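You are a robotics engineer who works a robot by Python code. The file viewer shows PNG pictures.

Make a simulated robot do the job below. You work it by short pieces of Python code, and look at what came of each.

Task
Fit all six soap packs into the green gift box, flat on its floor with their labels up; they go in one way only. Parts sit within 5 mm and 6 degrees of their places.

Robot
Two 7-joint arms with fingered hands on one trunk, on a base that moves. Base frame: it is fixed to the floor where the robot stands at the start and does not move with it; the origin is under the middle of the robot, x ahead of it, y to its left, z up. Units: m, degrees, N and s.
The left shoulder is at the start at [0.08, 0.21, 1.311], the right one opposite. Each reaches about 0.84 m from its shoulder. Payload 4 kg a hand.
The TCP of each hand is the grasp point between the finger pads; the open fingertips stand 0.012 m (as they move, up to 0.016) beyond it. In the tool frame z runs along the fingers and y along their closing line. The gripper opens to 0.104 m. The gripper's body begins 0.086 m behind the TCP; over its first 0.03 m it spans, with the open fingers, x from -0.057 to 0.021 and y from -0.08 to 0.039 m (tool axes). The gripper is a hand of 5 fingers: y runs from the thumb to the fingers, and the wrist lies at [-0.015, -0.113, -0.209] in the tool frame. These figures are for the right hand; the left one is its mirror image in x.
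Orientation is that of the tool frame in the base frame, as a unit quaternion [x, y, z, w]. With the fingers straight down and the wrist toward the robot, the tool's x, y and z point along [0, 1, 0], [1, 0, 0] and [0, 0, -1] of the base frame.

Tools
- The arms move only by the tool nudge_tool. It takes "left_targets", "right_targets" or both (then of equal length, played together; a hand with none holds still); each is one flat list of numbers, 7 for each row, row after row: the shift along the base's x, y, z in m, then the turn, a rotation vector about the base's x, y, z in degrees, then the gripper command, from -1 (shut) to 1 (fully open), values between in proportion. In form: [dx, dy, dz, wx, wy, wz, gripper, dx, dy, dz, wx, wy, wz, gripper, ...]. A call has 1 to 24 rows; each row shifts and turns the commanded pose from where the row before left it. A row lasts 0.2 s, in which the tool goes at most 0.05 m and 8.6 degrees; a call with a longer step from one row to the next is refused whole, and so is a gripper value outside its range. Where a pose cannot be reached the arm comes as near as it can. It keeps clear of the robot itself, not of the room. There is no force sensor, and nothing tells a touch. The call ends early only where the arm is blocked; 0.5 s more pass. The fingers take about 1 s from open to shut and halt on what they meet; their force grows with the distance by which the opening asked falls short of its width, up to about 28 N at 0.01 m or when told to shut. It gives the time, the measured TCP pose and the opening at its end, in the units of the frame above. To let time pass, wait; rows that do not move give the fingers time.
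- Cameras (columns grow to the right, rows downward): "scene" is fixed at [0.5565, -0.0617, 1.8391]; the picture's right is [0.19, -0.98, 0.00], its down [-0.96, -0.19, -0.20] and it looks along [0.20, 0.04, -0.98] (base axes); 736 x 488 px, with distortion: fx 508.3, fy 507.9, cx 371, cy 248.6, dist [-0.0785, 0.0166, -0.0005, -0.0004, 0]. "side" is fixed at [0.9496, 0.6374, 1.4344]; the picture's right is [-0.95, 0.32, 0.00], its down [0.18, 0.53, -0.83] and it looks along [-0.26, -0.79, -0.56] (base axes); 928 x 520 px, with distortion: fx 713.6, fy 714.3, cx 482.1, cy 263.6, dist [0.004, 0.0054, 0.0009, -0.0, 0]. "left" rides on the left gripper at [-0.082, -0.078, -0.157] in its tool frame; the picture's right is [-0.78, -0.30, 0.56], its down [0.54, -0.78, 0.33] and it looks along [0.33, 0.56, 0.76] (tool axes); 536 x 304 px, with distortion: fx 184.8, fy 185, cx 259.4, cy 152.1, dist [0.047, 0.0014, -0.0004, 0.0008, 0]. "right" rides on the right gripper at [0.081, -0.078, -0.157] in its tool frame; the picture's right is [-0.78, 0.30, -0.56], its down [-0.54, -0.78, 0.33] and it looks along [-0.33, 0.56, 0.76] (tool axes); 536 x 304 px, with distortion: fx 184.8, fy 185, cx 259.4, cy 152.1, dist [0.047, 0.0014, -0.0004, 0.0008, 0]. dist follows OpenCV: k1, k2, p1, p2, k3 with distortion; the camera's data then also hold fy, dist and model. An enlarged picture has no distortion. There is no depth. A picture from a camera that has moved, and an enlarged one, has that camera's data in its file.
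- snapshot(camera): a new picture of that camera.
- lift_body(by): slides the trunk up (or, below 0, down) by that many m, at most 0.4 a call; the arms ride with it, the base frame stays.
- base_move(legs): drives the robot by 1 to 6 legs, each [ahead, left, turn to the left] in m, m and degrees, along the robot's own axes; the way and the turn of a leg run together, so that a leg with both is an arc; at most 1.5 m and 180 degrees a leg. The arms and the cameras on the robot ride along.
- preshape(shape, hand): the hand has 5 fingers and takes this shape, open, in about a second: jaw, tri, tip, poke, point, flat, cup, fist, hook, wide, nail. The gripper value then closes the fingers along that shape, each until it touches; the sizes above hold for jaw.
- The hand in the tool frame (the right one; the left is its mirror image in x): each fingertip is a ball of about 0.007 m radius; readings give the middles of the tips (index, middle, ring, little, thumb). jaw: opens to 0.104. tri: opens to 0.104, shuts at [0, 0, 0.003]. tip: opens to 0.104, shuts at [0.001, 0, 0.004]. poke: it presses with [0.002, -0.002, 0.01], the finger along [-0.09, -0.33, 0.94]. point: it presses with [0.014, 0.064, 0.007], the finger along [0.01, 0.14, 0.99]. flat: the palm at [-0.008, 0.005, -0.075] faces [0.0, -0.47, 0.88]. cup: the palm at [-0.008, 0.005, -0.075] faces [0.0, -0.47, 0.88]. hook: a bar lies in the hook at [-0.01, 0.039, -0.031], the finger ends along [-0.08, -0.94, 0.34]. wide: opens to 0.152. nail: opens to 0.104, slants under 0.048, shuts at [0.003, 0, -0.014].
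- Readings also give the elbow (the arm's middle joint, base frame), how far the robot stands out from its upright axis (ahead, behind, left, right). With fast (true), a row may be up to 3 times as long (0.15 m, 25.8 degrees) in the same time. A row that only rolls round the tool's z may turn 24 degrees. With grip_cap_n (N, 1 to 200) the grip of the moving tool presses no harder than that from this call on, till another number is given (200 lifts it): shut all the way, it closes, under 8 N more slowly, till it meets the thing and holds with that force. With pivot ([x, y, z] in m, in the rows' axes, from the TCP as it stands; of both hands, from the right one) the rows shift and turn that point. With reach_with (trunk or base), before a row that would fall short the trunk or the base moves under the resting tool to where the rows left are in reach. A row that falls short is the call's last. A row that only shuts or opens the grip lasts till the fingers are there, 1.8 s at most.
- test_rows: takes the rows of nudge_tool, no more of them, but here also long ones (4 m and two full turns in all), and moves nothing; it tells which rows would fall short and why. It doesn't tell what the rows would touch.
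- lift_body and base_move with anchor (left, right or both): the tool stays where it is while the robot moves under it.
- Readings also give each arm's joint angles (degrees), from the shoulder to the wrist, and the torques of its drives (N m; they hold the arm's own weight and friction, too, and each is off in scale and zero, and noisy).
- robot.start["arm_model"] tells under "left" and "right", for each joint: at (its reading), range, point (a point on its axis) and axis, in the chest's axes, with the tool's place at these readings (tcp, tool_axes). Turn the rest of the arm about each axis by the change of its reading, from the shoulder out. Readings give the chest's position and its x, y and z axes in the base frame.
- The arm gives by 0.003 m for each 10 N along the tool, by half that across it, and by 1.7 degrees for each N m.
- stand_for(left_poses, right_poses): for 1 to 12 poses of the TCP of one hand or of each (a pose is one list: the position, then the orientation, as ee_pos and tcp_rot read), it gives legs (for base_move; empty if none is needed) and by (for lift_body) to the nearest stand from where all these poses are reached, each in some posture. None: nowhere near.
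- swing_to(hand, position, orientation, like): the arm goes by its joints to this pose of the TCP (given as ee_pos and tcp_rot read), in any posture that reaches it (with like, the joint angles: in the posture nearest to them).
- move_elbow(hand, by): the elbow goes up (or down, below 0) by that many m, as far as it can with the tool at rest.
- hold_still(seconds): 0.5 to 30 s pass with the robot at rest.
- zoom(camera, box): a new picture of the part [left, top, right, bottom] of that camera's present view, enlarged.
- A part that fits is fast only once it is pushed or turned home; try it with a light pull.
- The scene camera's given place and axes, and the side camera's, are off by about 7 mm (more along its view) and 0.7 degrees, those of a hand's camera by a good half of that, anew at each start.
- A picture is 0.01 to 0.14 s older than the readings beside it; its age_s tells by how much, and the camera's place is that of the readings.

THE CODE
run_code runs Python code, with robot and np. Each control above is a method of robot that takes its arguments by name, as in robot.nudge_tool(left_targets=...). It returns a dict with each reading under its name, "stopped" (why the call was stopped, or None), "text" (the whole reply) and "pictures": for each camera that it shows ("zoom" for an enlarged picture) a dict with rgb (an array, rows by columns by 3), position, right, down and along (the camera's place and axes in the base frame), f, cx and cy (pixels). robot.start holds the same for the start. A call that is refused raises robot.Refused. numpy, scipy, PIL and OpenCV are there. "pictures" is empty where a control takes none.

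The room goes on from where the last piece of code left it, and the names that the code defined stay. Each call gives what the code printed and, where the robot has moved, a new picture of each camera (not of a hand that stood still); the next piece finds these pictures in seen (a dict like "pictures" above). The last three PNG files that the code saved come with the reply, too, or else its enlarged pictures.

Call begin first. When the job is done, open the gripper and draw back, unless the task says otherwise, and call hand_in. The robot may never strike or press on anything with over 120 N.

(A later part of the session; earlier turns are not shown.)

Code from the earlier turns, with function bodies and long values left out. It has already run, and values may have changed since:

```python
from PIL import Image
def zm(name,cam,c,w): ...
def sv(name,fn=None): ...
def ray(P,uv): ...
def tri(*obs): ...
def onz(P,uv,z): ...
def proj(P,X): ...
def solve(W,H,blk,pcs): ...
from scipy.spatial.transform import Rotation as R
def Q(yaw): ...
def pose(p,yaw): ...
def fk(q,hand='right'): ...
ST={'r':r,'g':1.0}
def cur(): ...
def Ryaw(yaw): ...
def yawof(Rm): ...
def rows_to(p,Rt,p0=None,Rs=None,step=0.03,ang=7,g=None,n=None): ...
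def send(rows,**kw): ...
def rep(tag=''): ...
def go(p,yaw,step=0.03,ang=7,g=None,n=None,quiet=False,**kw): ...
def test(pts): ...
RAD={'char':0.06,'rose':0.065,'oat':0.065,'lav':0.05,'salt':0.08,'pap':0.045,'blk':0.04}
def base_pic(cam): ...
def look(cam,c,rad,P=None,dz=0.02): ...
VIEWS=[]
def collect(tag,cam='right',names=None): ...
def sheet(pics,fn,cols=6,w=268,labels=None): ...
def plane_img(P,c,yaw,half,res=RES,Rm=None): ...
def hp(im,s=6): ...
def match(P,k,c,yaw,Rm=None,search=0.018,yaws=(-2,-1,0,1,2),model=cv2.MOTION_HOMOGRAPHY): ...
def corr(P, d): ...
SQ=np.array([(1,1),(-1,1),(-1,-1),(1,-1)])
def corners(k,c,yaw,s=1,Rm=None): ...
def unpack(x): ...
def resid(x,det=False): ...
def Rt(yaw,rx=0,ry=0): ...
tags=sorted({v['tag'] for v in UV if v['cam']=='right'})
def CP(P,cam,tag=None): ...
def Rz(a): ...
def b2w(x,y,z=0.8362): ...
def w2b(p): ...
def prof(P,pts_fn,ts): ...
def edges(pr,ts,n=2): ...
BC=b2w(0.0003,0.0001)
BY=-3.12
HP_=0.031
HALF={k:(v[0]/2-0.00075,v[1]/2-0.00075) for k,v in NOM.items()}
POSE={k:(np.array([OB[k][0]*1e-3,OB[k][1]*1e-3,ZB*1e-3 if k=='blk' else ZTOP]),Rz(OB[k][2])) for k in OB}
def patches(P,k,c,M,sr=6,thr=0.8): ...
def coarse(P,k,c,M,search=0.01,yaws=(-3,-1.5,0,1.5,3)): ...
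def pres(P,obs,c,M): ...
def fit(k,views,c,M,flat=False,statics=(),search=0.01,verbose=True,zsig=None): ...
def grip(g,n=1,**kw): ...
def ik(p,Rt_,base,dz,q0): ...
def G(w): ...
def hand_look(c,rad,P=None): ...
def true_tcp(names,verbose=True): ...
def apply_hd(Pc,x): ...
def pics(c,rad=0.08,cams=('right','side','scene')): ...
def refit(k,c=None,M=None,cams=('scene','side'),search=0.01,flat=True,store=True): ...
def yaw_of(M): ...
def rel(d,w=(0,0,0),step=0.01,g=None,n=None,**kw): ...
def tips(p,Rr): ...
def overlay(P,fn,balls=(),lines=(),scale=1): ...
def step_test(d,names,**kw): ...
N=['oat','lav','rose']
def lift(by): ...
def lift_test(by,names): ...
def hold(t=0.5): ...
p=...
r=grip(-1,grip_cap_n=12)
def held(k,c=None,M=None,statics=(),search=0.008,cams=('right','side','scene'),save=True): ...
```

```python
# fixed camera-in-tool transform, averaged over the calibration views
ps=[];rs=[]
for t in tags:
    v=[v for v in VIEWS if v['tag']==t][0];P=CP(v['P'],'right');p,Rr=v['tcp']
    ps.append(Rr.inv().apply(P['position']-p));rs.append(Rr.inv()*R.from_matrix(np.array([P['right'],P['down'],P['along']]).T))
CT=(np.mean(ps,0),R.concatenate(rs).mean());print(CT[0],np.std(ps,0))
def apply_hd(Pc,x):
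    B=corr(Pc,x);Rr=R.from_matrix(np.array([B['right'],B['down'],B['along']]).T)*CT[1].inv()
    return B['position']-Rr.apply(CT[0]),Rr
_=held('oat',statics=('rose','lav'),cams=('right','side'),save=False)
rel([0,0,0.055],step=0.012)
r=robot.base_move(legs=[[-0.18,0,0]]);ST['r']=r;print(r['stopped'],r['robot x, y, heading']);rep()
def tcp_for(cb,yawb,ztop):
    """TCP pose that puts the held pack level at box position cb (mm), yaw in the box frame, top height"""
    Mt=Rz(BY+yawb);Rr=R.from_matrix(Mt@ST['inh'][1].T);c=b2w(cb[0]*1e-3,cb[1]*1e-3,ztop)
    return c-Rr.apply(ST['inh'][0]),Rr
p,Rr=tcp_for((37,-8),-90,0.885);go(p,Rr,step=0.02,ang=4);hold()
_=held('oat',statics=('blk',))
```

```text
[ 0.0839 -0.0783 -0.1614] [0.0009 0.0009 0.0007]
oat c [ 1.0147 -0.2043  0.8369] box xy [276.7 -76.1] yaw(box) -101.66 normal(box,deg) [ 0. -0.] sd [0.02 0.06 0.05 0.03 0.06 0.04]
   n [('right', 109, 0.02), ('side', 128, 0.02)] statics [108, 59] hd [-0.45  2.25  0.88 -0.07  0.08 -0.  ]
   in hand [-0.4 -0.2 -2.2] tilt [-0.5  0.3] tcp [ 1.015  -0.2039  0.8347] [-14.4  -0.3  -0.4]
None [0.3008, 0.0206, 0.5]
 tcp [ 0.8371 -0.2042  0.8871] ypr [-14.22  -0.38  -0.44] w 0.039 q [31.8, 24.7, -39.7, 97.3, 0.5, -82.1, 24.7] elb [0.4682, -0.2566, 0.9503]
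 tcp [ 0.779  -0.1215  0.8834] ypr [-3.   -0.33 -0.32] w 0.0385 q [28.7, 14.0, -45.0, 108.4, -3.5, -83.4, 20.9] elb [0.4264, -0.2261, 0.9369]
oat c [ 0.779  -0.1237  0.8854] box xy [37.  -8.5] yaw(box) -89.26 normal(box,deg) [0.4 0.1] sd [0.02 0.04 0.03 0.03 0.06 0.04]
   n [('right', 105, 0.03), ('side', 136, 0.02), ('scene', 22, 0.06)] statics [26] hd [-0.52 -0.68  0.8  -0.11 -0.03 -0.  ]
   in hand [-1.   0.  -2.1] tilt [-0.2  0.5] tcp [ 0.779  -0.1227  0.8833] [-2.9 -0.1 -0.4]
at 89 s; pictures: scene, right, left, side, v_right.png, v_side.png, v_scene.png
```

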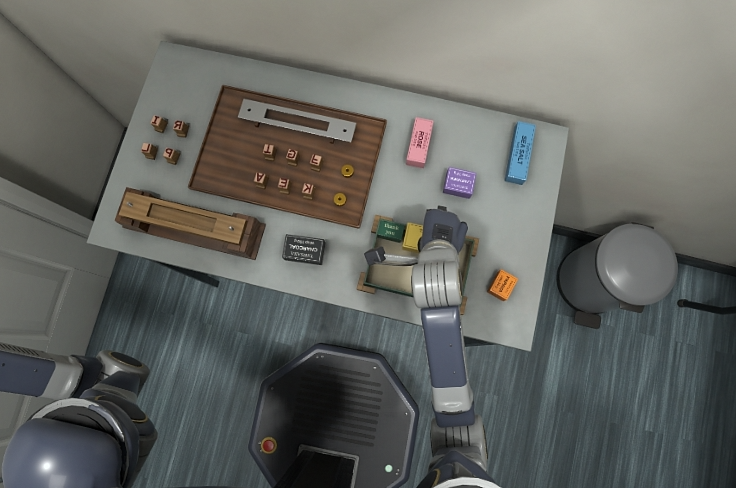

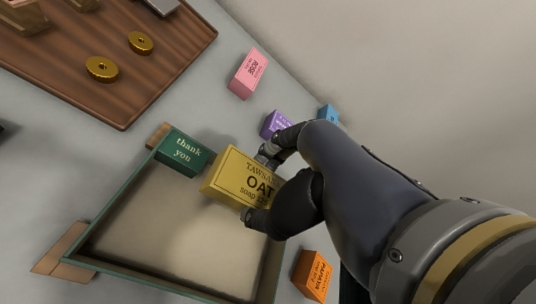

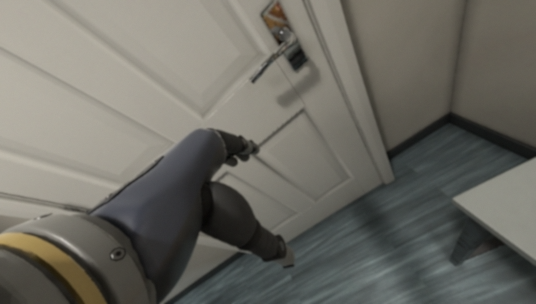

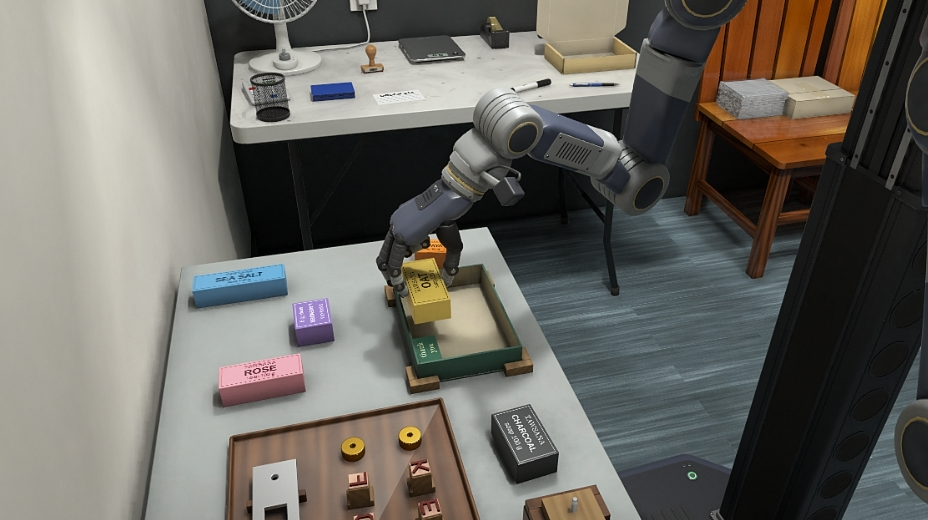

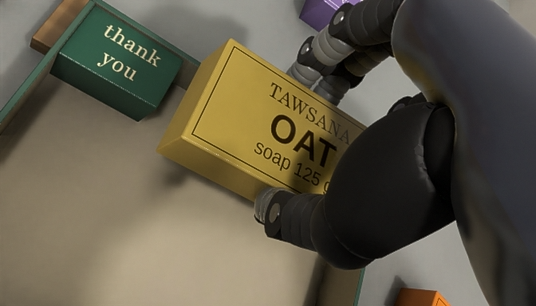

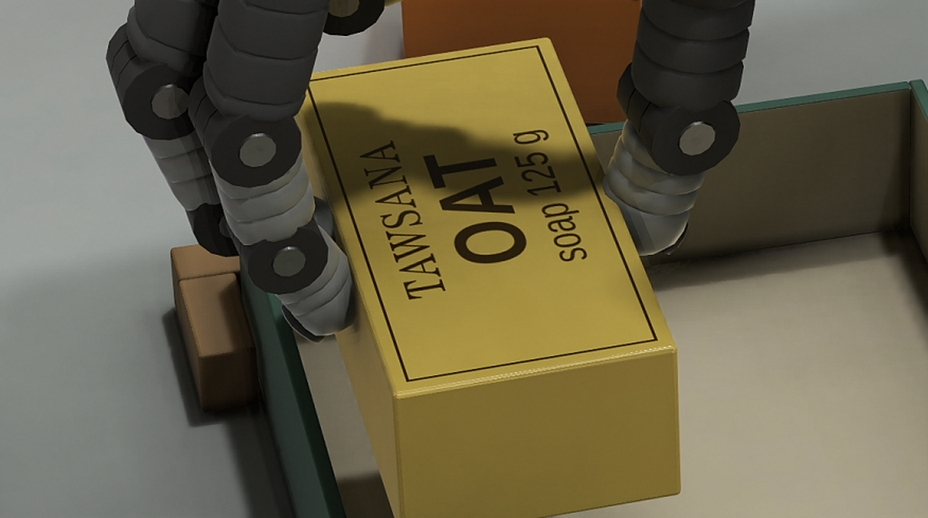

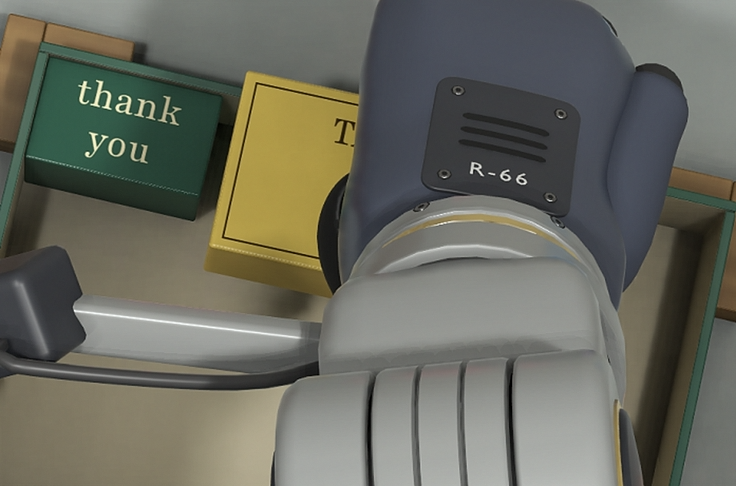

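```python
def extent(k,c=None,M=None):
    if c is None: c,M=ST['pack']
    a,b=HALF[k];out=[]
    for z in(-HP_,0):
        q=np.array([w2b(c+M@[sx*a,sy*b,z]) for sx,sy in SQ])*1e3;out.append([q[:,0].min(),q[:,0].max(),q[:,1].min(),q[:,1].max()])
    print('   extent bottom x %.1f..%.1f y %.1f..%.1f | top x %.1f..%.1f y %.1f..%.1f'%tuple(out[0]+out[1]),' top z %.4f'%c[2])
    return np.array(out)
def correct(k,cb,yawb,ztop,rot=True,gain=1.0):
    c,M=ST['pack'];ct=b2w(cb[0]*1e-3,cb[1]*1e-3,c[2] if ztop is None else ztop)
    w=R.from_matrix(Rz(BY+yawb)@M.T).as_rotvec(degrees=True) if rot else np.zeros(3)
    if np.abs(w).max()<0.35: w=np.zeros(3)
    rel((ct-c)*gain,w,step=0.005);hold(0.5)
def err(cb,yawb):
    c,M=ST['pack'];w=R.from_matrix(Rz(BY+yawb)@M.T).as_rotvec(degrees=True)
    return w2b(c-M[:,2]*HP_*0.75)*1e3-np.array(cb),w
def servo(k,cb,yawb,ztop,statics,tol=(0.7,0.7),atol=0.5,ztol=0.002,n=6,cams=('right','side','scene')):
    for i in range(n):
        e,w=err(cb,yawb);dz=ST['pack'][0][2]-ztop
        if (np.abs(e)<tol).all() and abs(w[2])<atol and np.abs(w[:2]).max()<1.0 and abs(dz)<ztol: return True
        correct(k,cb,yawb,ztop,gain=1.0 if i==0 or np.linalg.norm(e)>3 else 0.7);held(k,statics=statics,cams=cams,search=0.006);extent(k)
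    return False
print(servo('oat',(37.5,-7.5),-90,0.872,('blk',),tol=(1.2,1.2)))
ex=extent('oat')
assert ex[0,1]<63.5 and ex[0,3]<43.8
lift(-0.018);hold(0.7);_=held('oat',statics=('blk',));extent('oat')
print(ST['r']['right_joint torques'])
```

```text
oat c [ 0.7811 -0.1226  0.8726] box xy [39.1 -7.3] yaw(box) -90.0 normal(box,deg) [-0.   0.1] sd [0.02 0.04 0.03 0.03 0.06 0.04]
   n [('right', 104, 0.03), ('side', 136, 0.01), ('scene', 22, 0.03)] statics [26] hd [-0.18 -0.68 -0.47 -0.08 -0.05  0.01]
   in hand [-0.9 -0.  -2. ] tilt [-0.2  0.4] tcp [ 0.7812 -0.1218  0.8706] [-3.4 -0.5 -0.3]
   extent bottom x 14.8..63.4 y -56.6..41.9 | top x 14.8..63.3 y -56.5..42.0  top z 0.8726
oat c [ 0.7791 -0.1226  0.8718] box xy [37.1 -7.4] yaw(box) -90.01 normal(box,deg) [0.  0.1] sd [0.02 0.04 0.03 0.03 0.06 0.04]
   n [('right', 106, 0.02), ('side', 136, 0.01), ('scene', 22, 0.04)] statics [26] hd [-0.38 -1.05  0.59 -0.04  0.01 -0.08]
   in hand [-0.8 -0.  -2.1] tilt [-0.3  0.5] tcp [ 0.7792 -0.1218  0.8696] [-3.4 -0.5 -0.3]
   extent bottom x 12.8..61.4 y -56.7..41.8 | top x 12.8..61.4 y -56.6..41.9  top z 0.8718
True
   extent bottom x 12.8..61.4 y -56.7..41.8 | top x 12.8..61.4 y -56.6..41.9  top z 0.8718
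oat c [ 0.7789 -0.1217  0.854 ] box xy [36.8 -6.5] yaw(box) -91.43 normal(box,deg) [-0.1 -0.1] sd [0.02 0.04 0.03 0.03 0.06 0.04]
   n [('right', 107, 0.03), ('side', 136, 0.01), ('scene', 22, 0.03)] statics [26] hd [-0.79  0.26 -0.34 -0.12 -0.03  0.01]
   in hand [-0.2 -0.  -2. ] tilt [-0.4  0.4] tcp [ 0.779  -0.1216  0.8519] [-3.4 -0.5 -0.3]
   extent bottom x 11.4..62.4 y -56.3..43.3 | top x 11.4..62.3 y -56.4..43.3  top z 0.8540
[-0.67, 6.51, -0.5, 7.34, -0.23, 1.02, -0.08]
at 93 s; pictures: scene, right, left, side, v_right.png, v_side.png, v_scene.png
```

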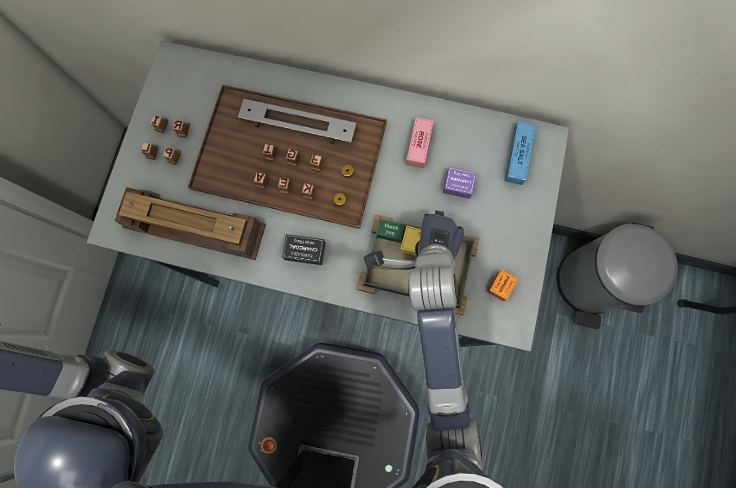

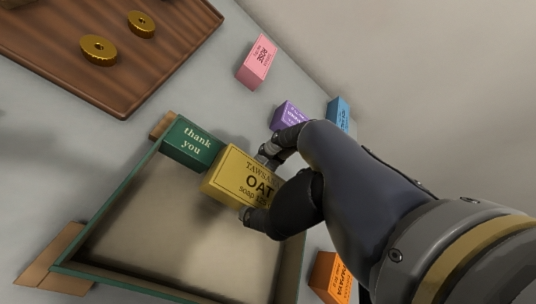

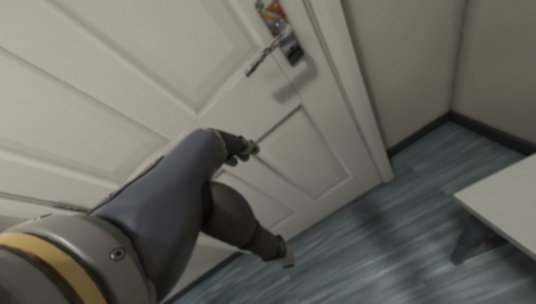

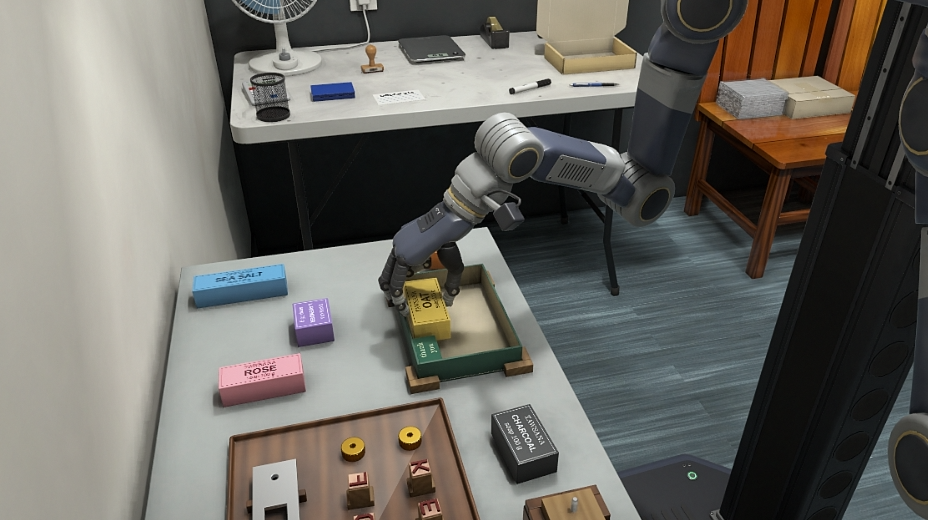

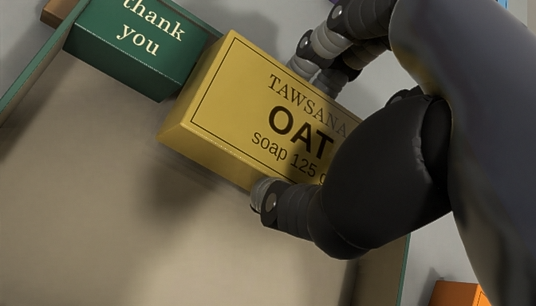

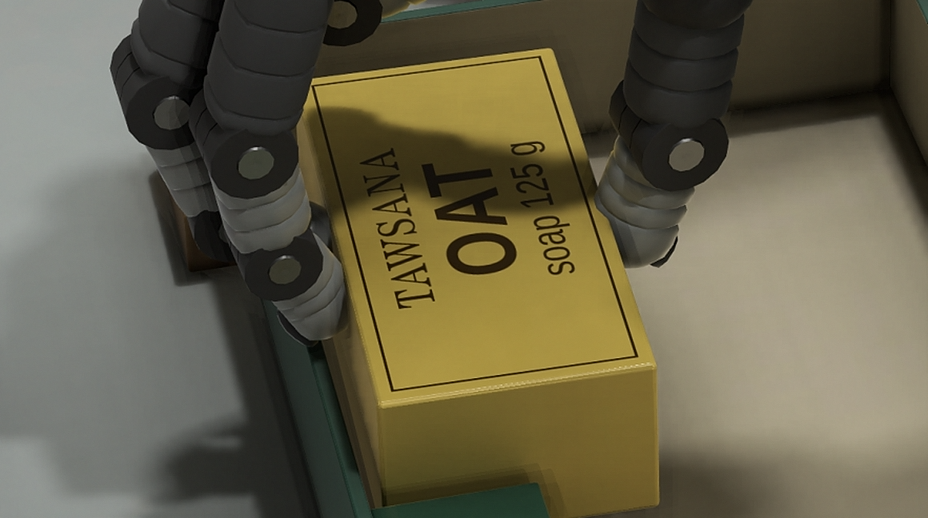

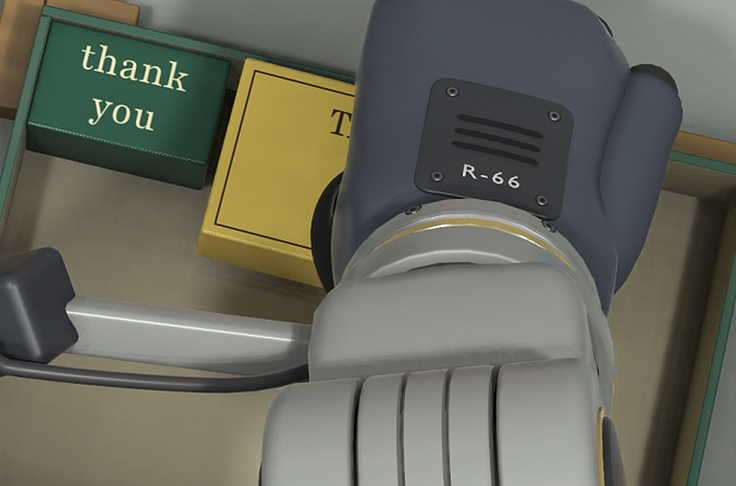

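```python
rel(Rz(BY)@np.array([0.0042,0.0024,-0.002]),(0,0,0.5),step=0.002);hold(0.7)
_=held('oat',statics=('blk',));extent('oat');print(ST['r']['right_joint torques'])
```

```text
oat c [ 0.7833 -0.1203  0.8525] box xy [41.1 -4.8] yaw(box) -90.19 normal(box,deg) [0.  0.1] sd [0.02 0.04 0.03 0.03 0.07 0.04]
   n [('right', 106, 0.04), ('side', 136, 0.02), ('scene', 22, 0.03)] statics [26] hd [-1.02  0.14 -1.06 -0.18  0.01 -0.33]
   in hand [-0.7 -0.  -2.1] tilt [-0.3  0.3] tcp [ 0.7834 -0.1196  0.8504] [-3.3 -0.3 -0.4]
   extent bottom x 16.7..65.5 y -54.2..44.4 | top x 16.7..65.5 y -54.2..44.5  top z 0.8525
[-0.77, 6.52, -0.42, 7.38, -0.25, 1.05, -0.07]
at 94 s; pictures: scene, right, side, v_right.png, v_side.png, v_scene.png
```

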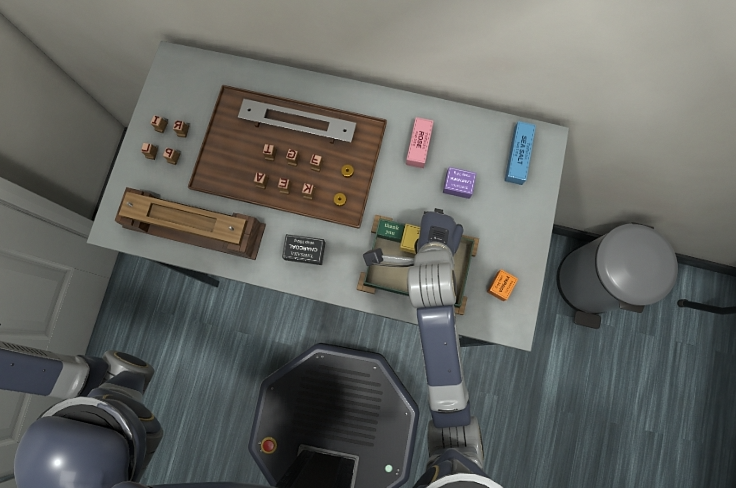

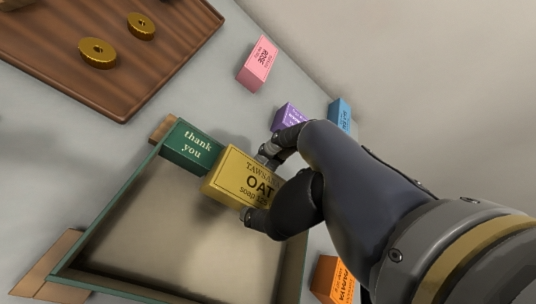

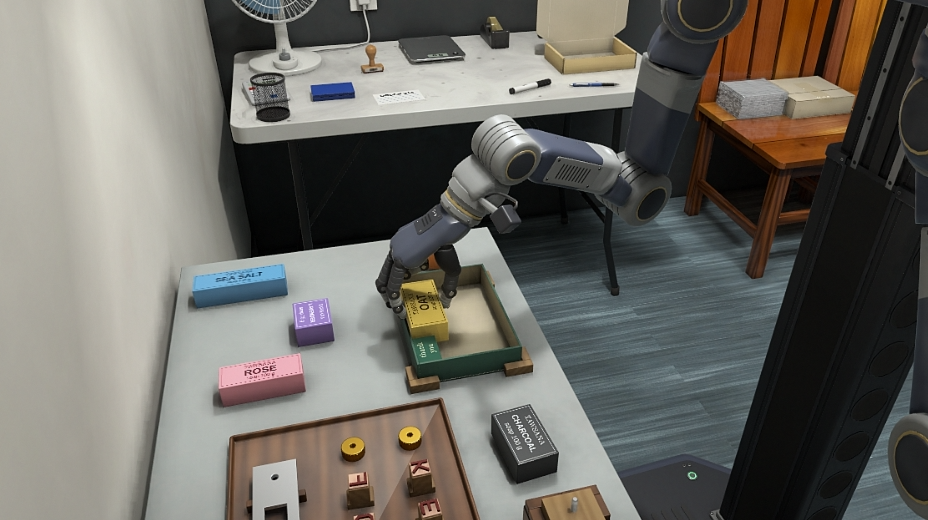

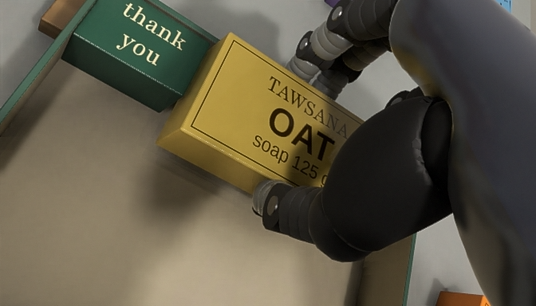

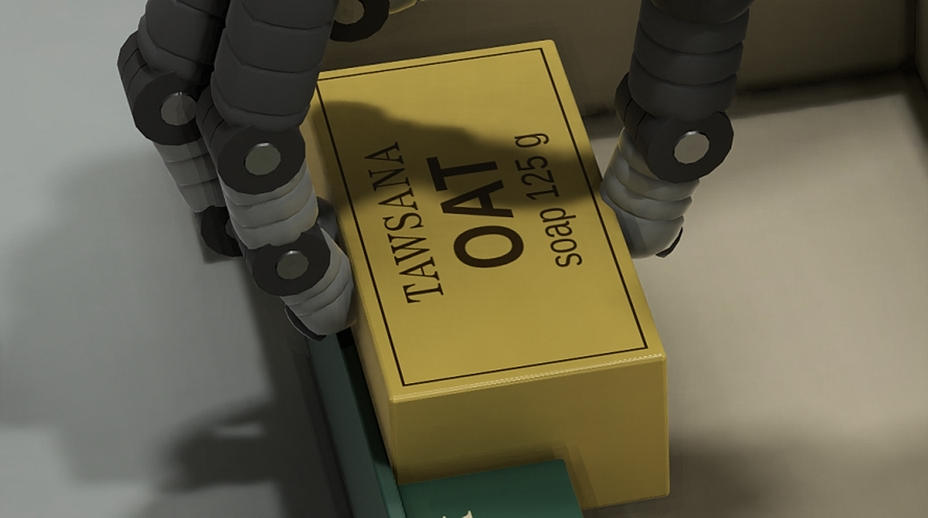

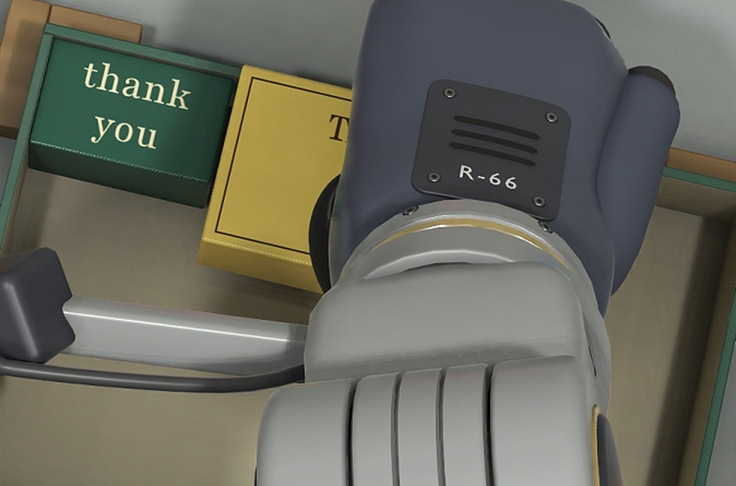

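```python
refit('blk',store=False,search=0.004)
rel(Rz(BY)@np.array([0.0,0.001,-0.002]),step=0.002);hold(0.5)
_=held('oat',statics=('blk',));extent('oat')
r=grip(G(0.060));hold(0.5);print(r['right_gripper_width'])
rel([0,0,0.04],step=0.01);hold(0.5)
c,M=refit('oat',b2w(0.041,-0.004,0.8347),Rz(BY-90),cams=('side','scene'),flat=False);extent('oat',c,M)
refit('blk',store=False,search=0.004)
_=pics(b2w(0.03,0,0.835),0.1)
```

```text
blk c [ 0.797  -0.0458  0.8347] box xy [50.7 70.3] yaw(box) -89.95 normal(box,deg) [-0. -0.] sd [0.03 0.02 0.01 0.01 0.01 0.13]
   n [('scene', 26, 0.0), ('side', 26, 0.01)] statics [] hd [-0. -0. -0.  0. -0. -0.]
oat c [ 0.7827 -0.1196  0.8503] box xy [40.4 -4.1] yaw(box) -90.43 normal(box,deg) [-0.3  0.5] sd [0.02 0.04 0.03 0.03 0.07 0.04]
   n [('right', 108, 0.02), ('side', 135, 0.02), ('scene', 22, 0.03)] statics [26] hd [ 0.7   0.07 -0.12 -0.1   0.09 -0.01]
   in hand [-0.6 -0.1 -2.4] tilt [-0.1  0.4] tcp [ 0.7828 -0.119   0.8479] [-3.5 -0.8 -0.6]
   extent bottom x 16.0..65.2 y -53.8..45.0 | top x 15.8..65.1 y -53.6..45.3  top z 0.8503
0.061
oat c [ 0.7807 -0.1227  0.8348] box xy [38.7 -7.4] yaw(box) -93.14 normal(box,deg) [0. 0.] sd [0.02 0.05 0.04 0.03 0.07 0.04]
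   n [('side', 137, 0.01), ('scene', 21, 0.03)] statics [] hd [ 0.  0. -0.  0. -0. -0.]
   extent bottom x 11.8..65.6 y -57.9..43.1 | top x 11.8..65.6 y -57.9..43.1  top z 0.8348
blk c [ 0.7972 -0.0457  0.8347] box xy [51.  70.4] yaw(box) -89.92 normal(box,deg) [ 0. -0.] sd [0.03 0.03 0.02 0.01 0.01 0.14]
   n [('scene', 26, 0.05), ('side', 26, 0.05)] statics [] hd [ 0. -0. -0.  0.  0.  0.]
at 99 s; pictures: scene, right, side, v_right.png, v_side.png, v_scene.png
```

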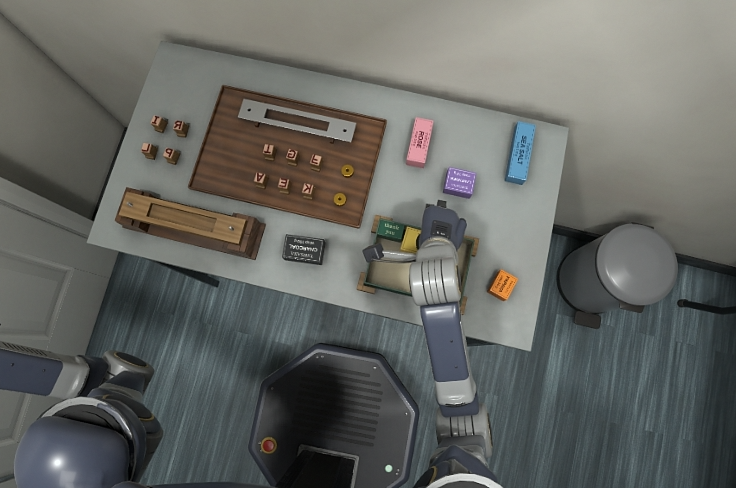

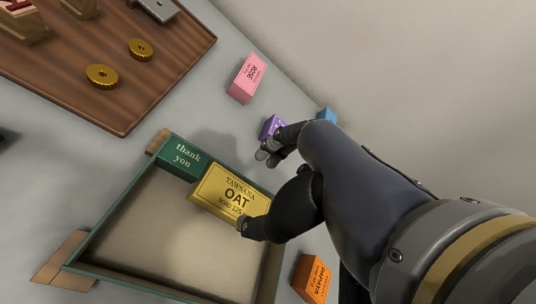

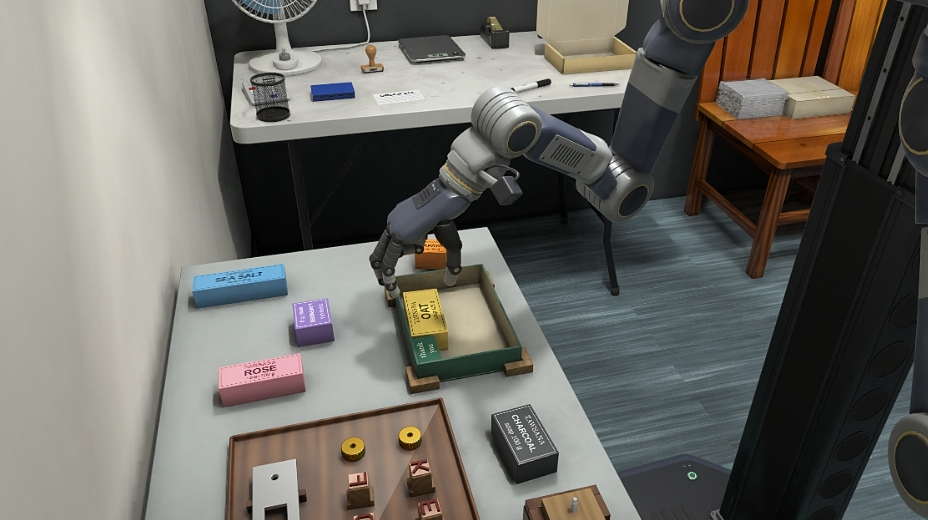

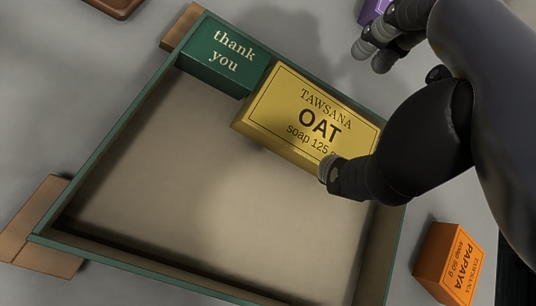

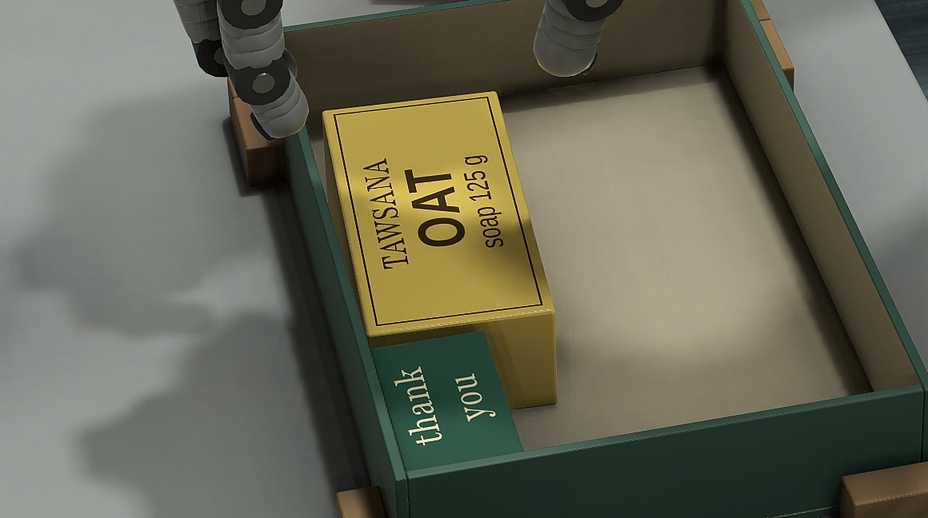

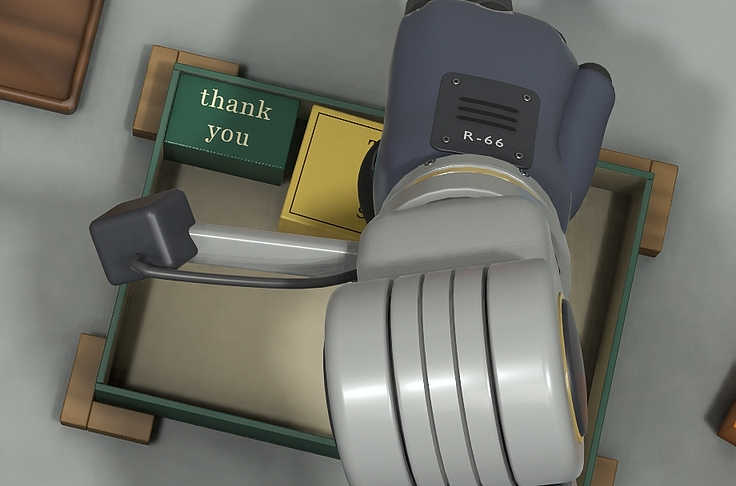

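```python
BLK0=(POSE['blk'][0].copy(),w2b(POSE['blk'][0]))
def rebox():
    global BC
    c,M=refit('blk',store=False,search=0.004)
    POSE['blk']=(c,POSE['blk'][1]);v=c-Rz(BY)@np.r_[BLK0[1],0];BC=np.array([v[0],v[1],0.8362]);print('box centre',BC)
rebox()
c=POSE['oat'][0]
go((c[0],c[1],0.868),BY,g=G(0.012));grip(G(0.012));hold(0.5)
print(ST['r']['right_fingertips'])
p,Rr=true_tcp(['blk','oat'])
rel([0,0,0.852-p[2]],step=0.006);hold(0.5);p,Rr=true_tcp(['blk','oat']);print(ST['r']['right_joint torques'])
rel([0,0,0.8435-p[2]],step=0.003);hold(0.5);p,Rr=true_tcp(['blk','oat']);print(ST['r']['right_joint torques'],ST['r']['right_fingertips'])
_=pics(c,0.07,('right','side'))
```

```text
blk c [ 0.7972 -0.0457  0.8347] box xy [51.  70.4] yaw(box) -89.92 normal(box,deg) [ 0. -0.] sd [0.03 0.03 0.02 0.01 0.01 0.14]
   n [('scene', 26, 0.05), ('side', 26, 0.05)] statics [] hd [-0. -0.  0. -0. -0. -0.]
box centre [ 0.7431 -0.113   0.8362]
 tcp [ 0.7802 -0.1224  0.8674] ypr [-2.92 -0.32  0.01] w 0.0321 q [29.0, 14.1, -45.0, 108.6, -2.8, -83.4, 21.0] elb [0.4257, -0.2287, 0.9176]
[[0.0088, 0.0135, 0.0035], [-0.0086, 0.0124, 0.003], [-0.025, -0.0068, -0.0549], [-0.0368, -0.0076, -0.0613], [-0.0002, -0.0136, 0.003]]
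true tcp [ 0.7794 -0.1225  0.8681] [-2.91 -0.33  0.06] diff mm [-1.1 -0.2  0.4] [('blk', 26), ('oat', 101)]
true tcp [ 0.7781 -0.1226  0.8527] [-2.93 -0.31  0.11] diff mm [-0.2 -0.1 -0.1] [('blk', 26), ('oat', 70)]
[-0.73, 6.47, -0.7, 6.88, -0.17, 0.84, -0.11]
true tcp [ 0.7779 -0.1214  0.8479] [-2.9  -0.37  0.22] diff mm [-0.7 -0.5  0.4] [('blk', 26), ('oat', 65)]
[-0.74, 4.18, -1.05, 3.47, -0.1, 0.24, -0.18] [[0.0088, 0.0135, 0.0035], [-0.0086, 0.0124, 0.003], [-0.025, -0.0068, -0.0549], [-0.0368, -0.0076, -0.0613], [-0.0002, -0.0136, 0.003]]
at 104 s; pictures: scene, right, side, v_right.png, v_side.png
```

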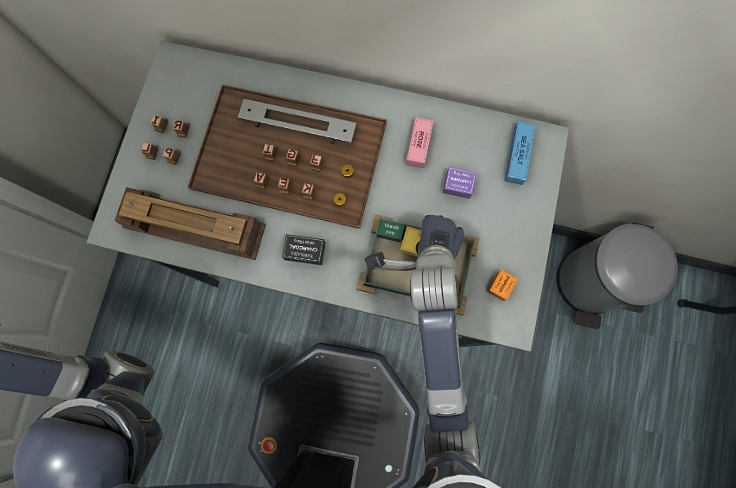

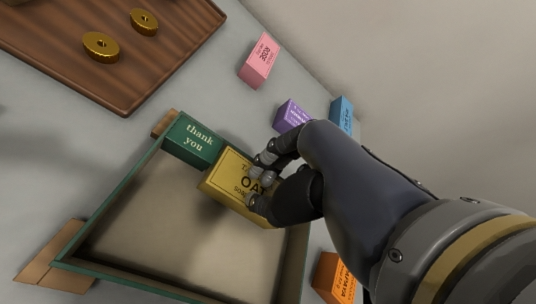

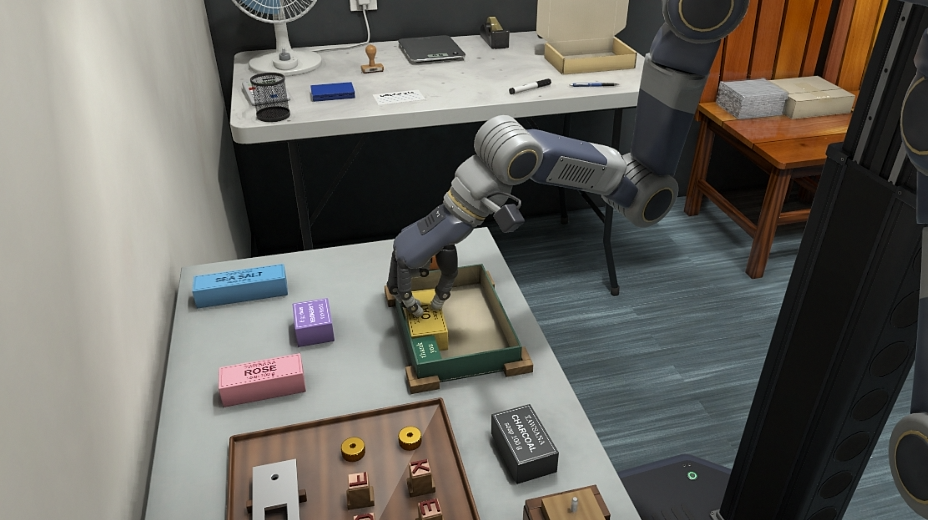

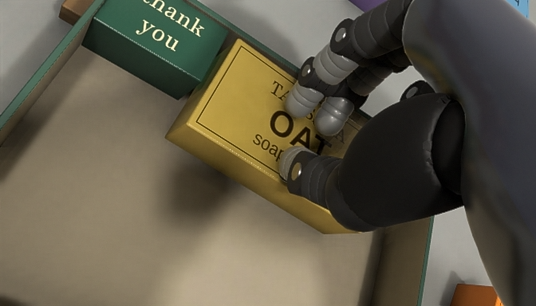

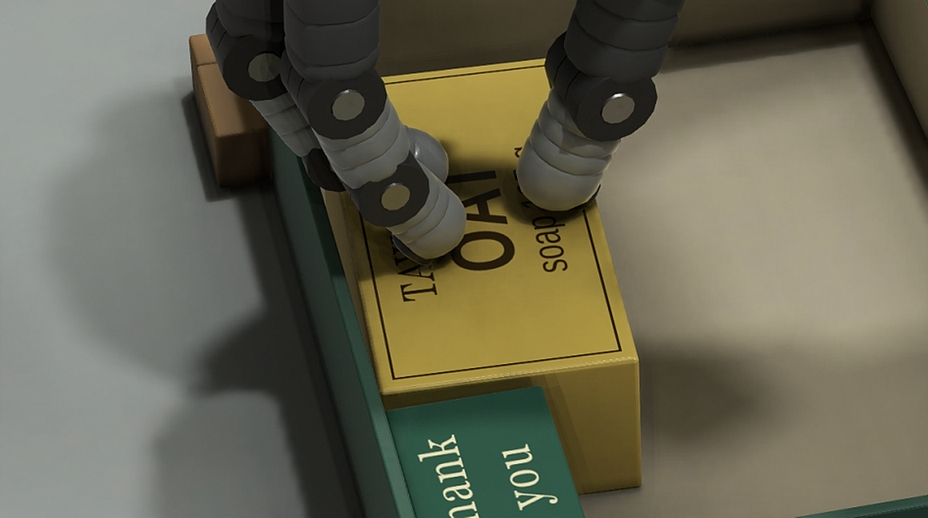

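```python
rel(Rz(BY)@np.array([0.004,0.0055,0.001]),(0,0,3),step=0.0015);hold(0.5);print(ST['r']['right_joint torques'])
p,Rr=true_tcp(['blk'])
rel([0,0,0.025],step=0.008);hold(0.5);rebox()
c,M=refit('oat',cams=('side','scene'),flat=False);extent('oat',c,M)
_=pics(c,0.07,('right','side'))
```

```text
[-0.86, 4.31, -1.01, 4.24, 0.08, 0.03, -0.16]
true tcp [ 0.7834 -0.1164  0.8477] [-0.26 -0.41  0.28] diff mm [ 0.  -0.6  0.4] [('blk', 26)]
blk c [ 0.7973 -0.0457  0.8347] box xy [50.4 70.2] yaw(box) -89.93 normal(box,deg) [ 0. -0.] sd [0.03 0.02 0.01 0.01 0.01 0.13]
   n [('scene', 26, 0.01), ('side', 26, 0.01)] statics [] hd [ 0. -0. -0. -0.  0. -0.]
box centre [ 0.7432 -0.113   0.8362]
oat c [ 0.781  -0.1224  0.8349] box xy [38.2 -7.4] yaw(box) -93.13 normal(box,deg) [ 0. -0.] sd [0.02 0.04 0.04 0.04 0.09 0.06]
   n [('side', 107, 0.02), ('scene', 22, 0.02)] statics [] hd [-0. -0.  0.  0.  0. -0.]
   extent bottom x 11.3..65.1 y -57.9..43.1 | top x 11.3..65.1 y -57.9..43.1  top z 0.8349
at 108 s; pictures: scene, right, side, v_right.png, v_side.png
```

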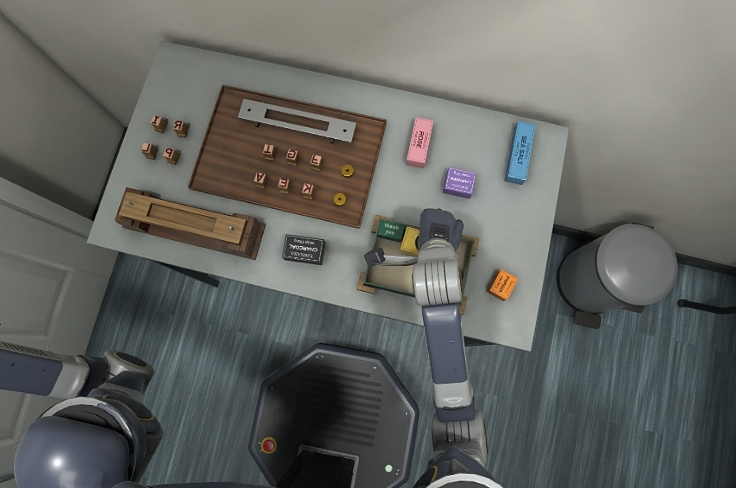

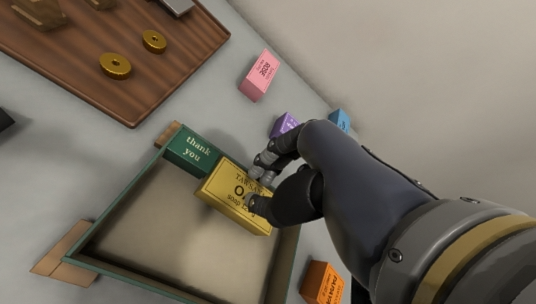

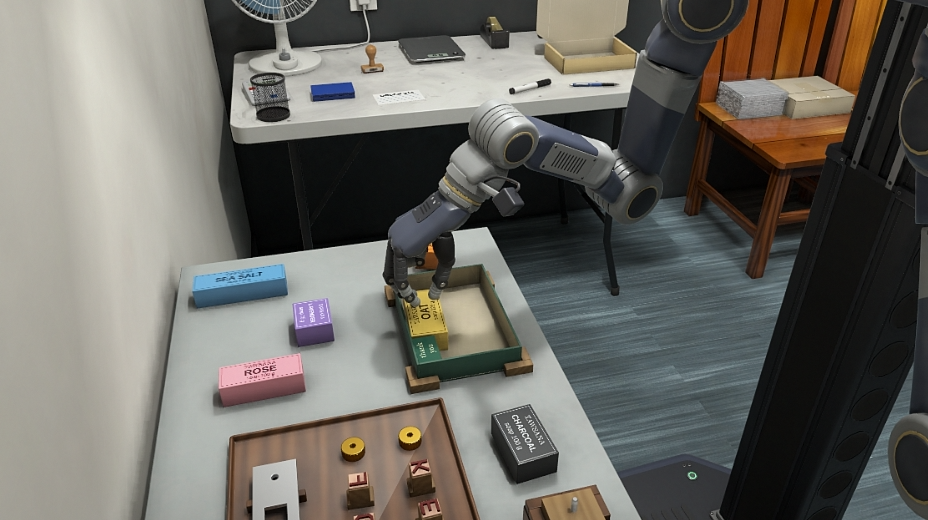

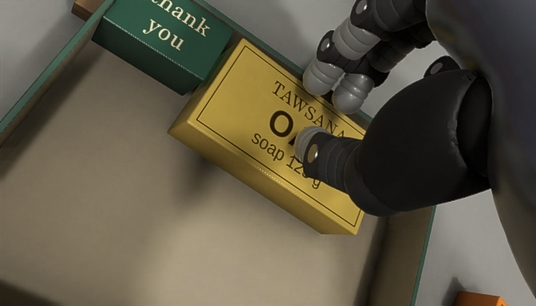

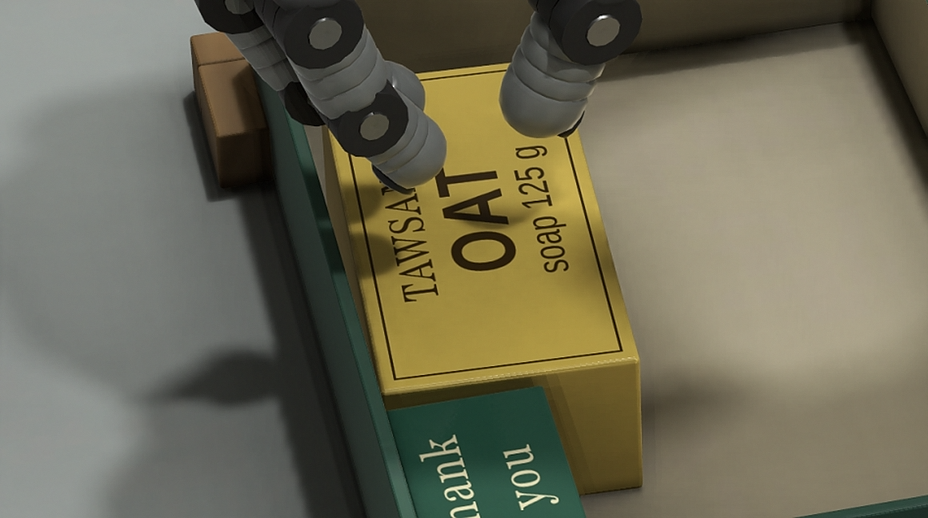

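```python
def tip_b(i,names,verbose=True):
    p,Rr=true_tcp(names,False);t=p+Rr.apply(np.mean([ST['r']['right_fingertips'][j] for j in np.atleast_1d(i)],0));v=np.r_[w2b(t)*1e3,t[2]*1e3]
    if verbose: print('  tip',i,np.round(v,1),'torques',ST['r']['right_joint torques'])
    return v
def tip_to(i,tgt,names,step=0.005,known=None):
    v=tip_b(i,names,False) if known is None else known
    rel(Rz(BY)@((np.array(tgt)-v)*1e-3),step=step);hold(0.5);return tip_b(i,names)
p,_=cur();go((p[0]+0.02,p[1]-0.01,0.875),BY,g=G(0.095));grip(G(0.095));hold(0.5);print(ST['r']['right_fingertips'])
NB=['blk','oat','lav','rose']
tip_to(4,(-4,-18,858),NB,step=0.015);tip_to(4,(-4,-18,823),NB,step=0.008)
v=tip_to(4,(6,-18,823),NB,step=0.003)
c,M=refit('oat',cams=('side','scene'));extent('oat',c,M)
_=pics(c,0.08,('right','side'))
```

```text
tcp [ 0.8033 -0.1267  0.8764] ypr [-2.84  0.33  0.15] w 0.0485 q [26.5, 20.3, -42.8, 104.7, 0.8, -84.8, 22.2] elb [0.4525, -0.2378, 0.9274]
[[0.0096, 0.0539, 0.0037], [-0.0096, 0.0546, 0.0035], [-0.0244, -0.0068, -0.0556], [-0.0364, -0.0083, -0.0618], [-0.0003, -0.0551, 0.0031]]
  tip 4 [ -4.6 -16.8 856.7] torques [-0.65, 7.47, -0.33, 6.66, -0.15, 0.87, -0.08]
  tip 4 [ -3.2 -19.  822.3] torques [-0.72, 6.75, -0.66, 7.18, -0.14, 0.89, -0.1]
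  tip 4 [  3.  -17.9 823.4] torques [-0.79, 6.58, -0.49, 7.16, -0.16, 0.99, -0.07]
oat c [ 0.782  -0.1227  0.8348] box xy [39.3 -7.6] yaw(box) -92.05 normal(box,deg) [0. 0.] sd [0.02 0.03 0.03 0.01 0.01 0.04]
   n [('side', 131, 0.02), ('scene', 44, 0.04)] statics [] hd [-0. -0.  0. -0.  0.  0.]
   extent bottom x 13.3..65.3 y -57.7..42.5 | top x 13.3..65.3 y -57.7..42.5  top z 0.8348
at 114 s; pictures: scene, right, side, v_right.png, v_side.png
```

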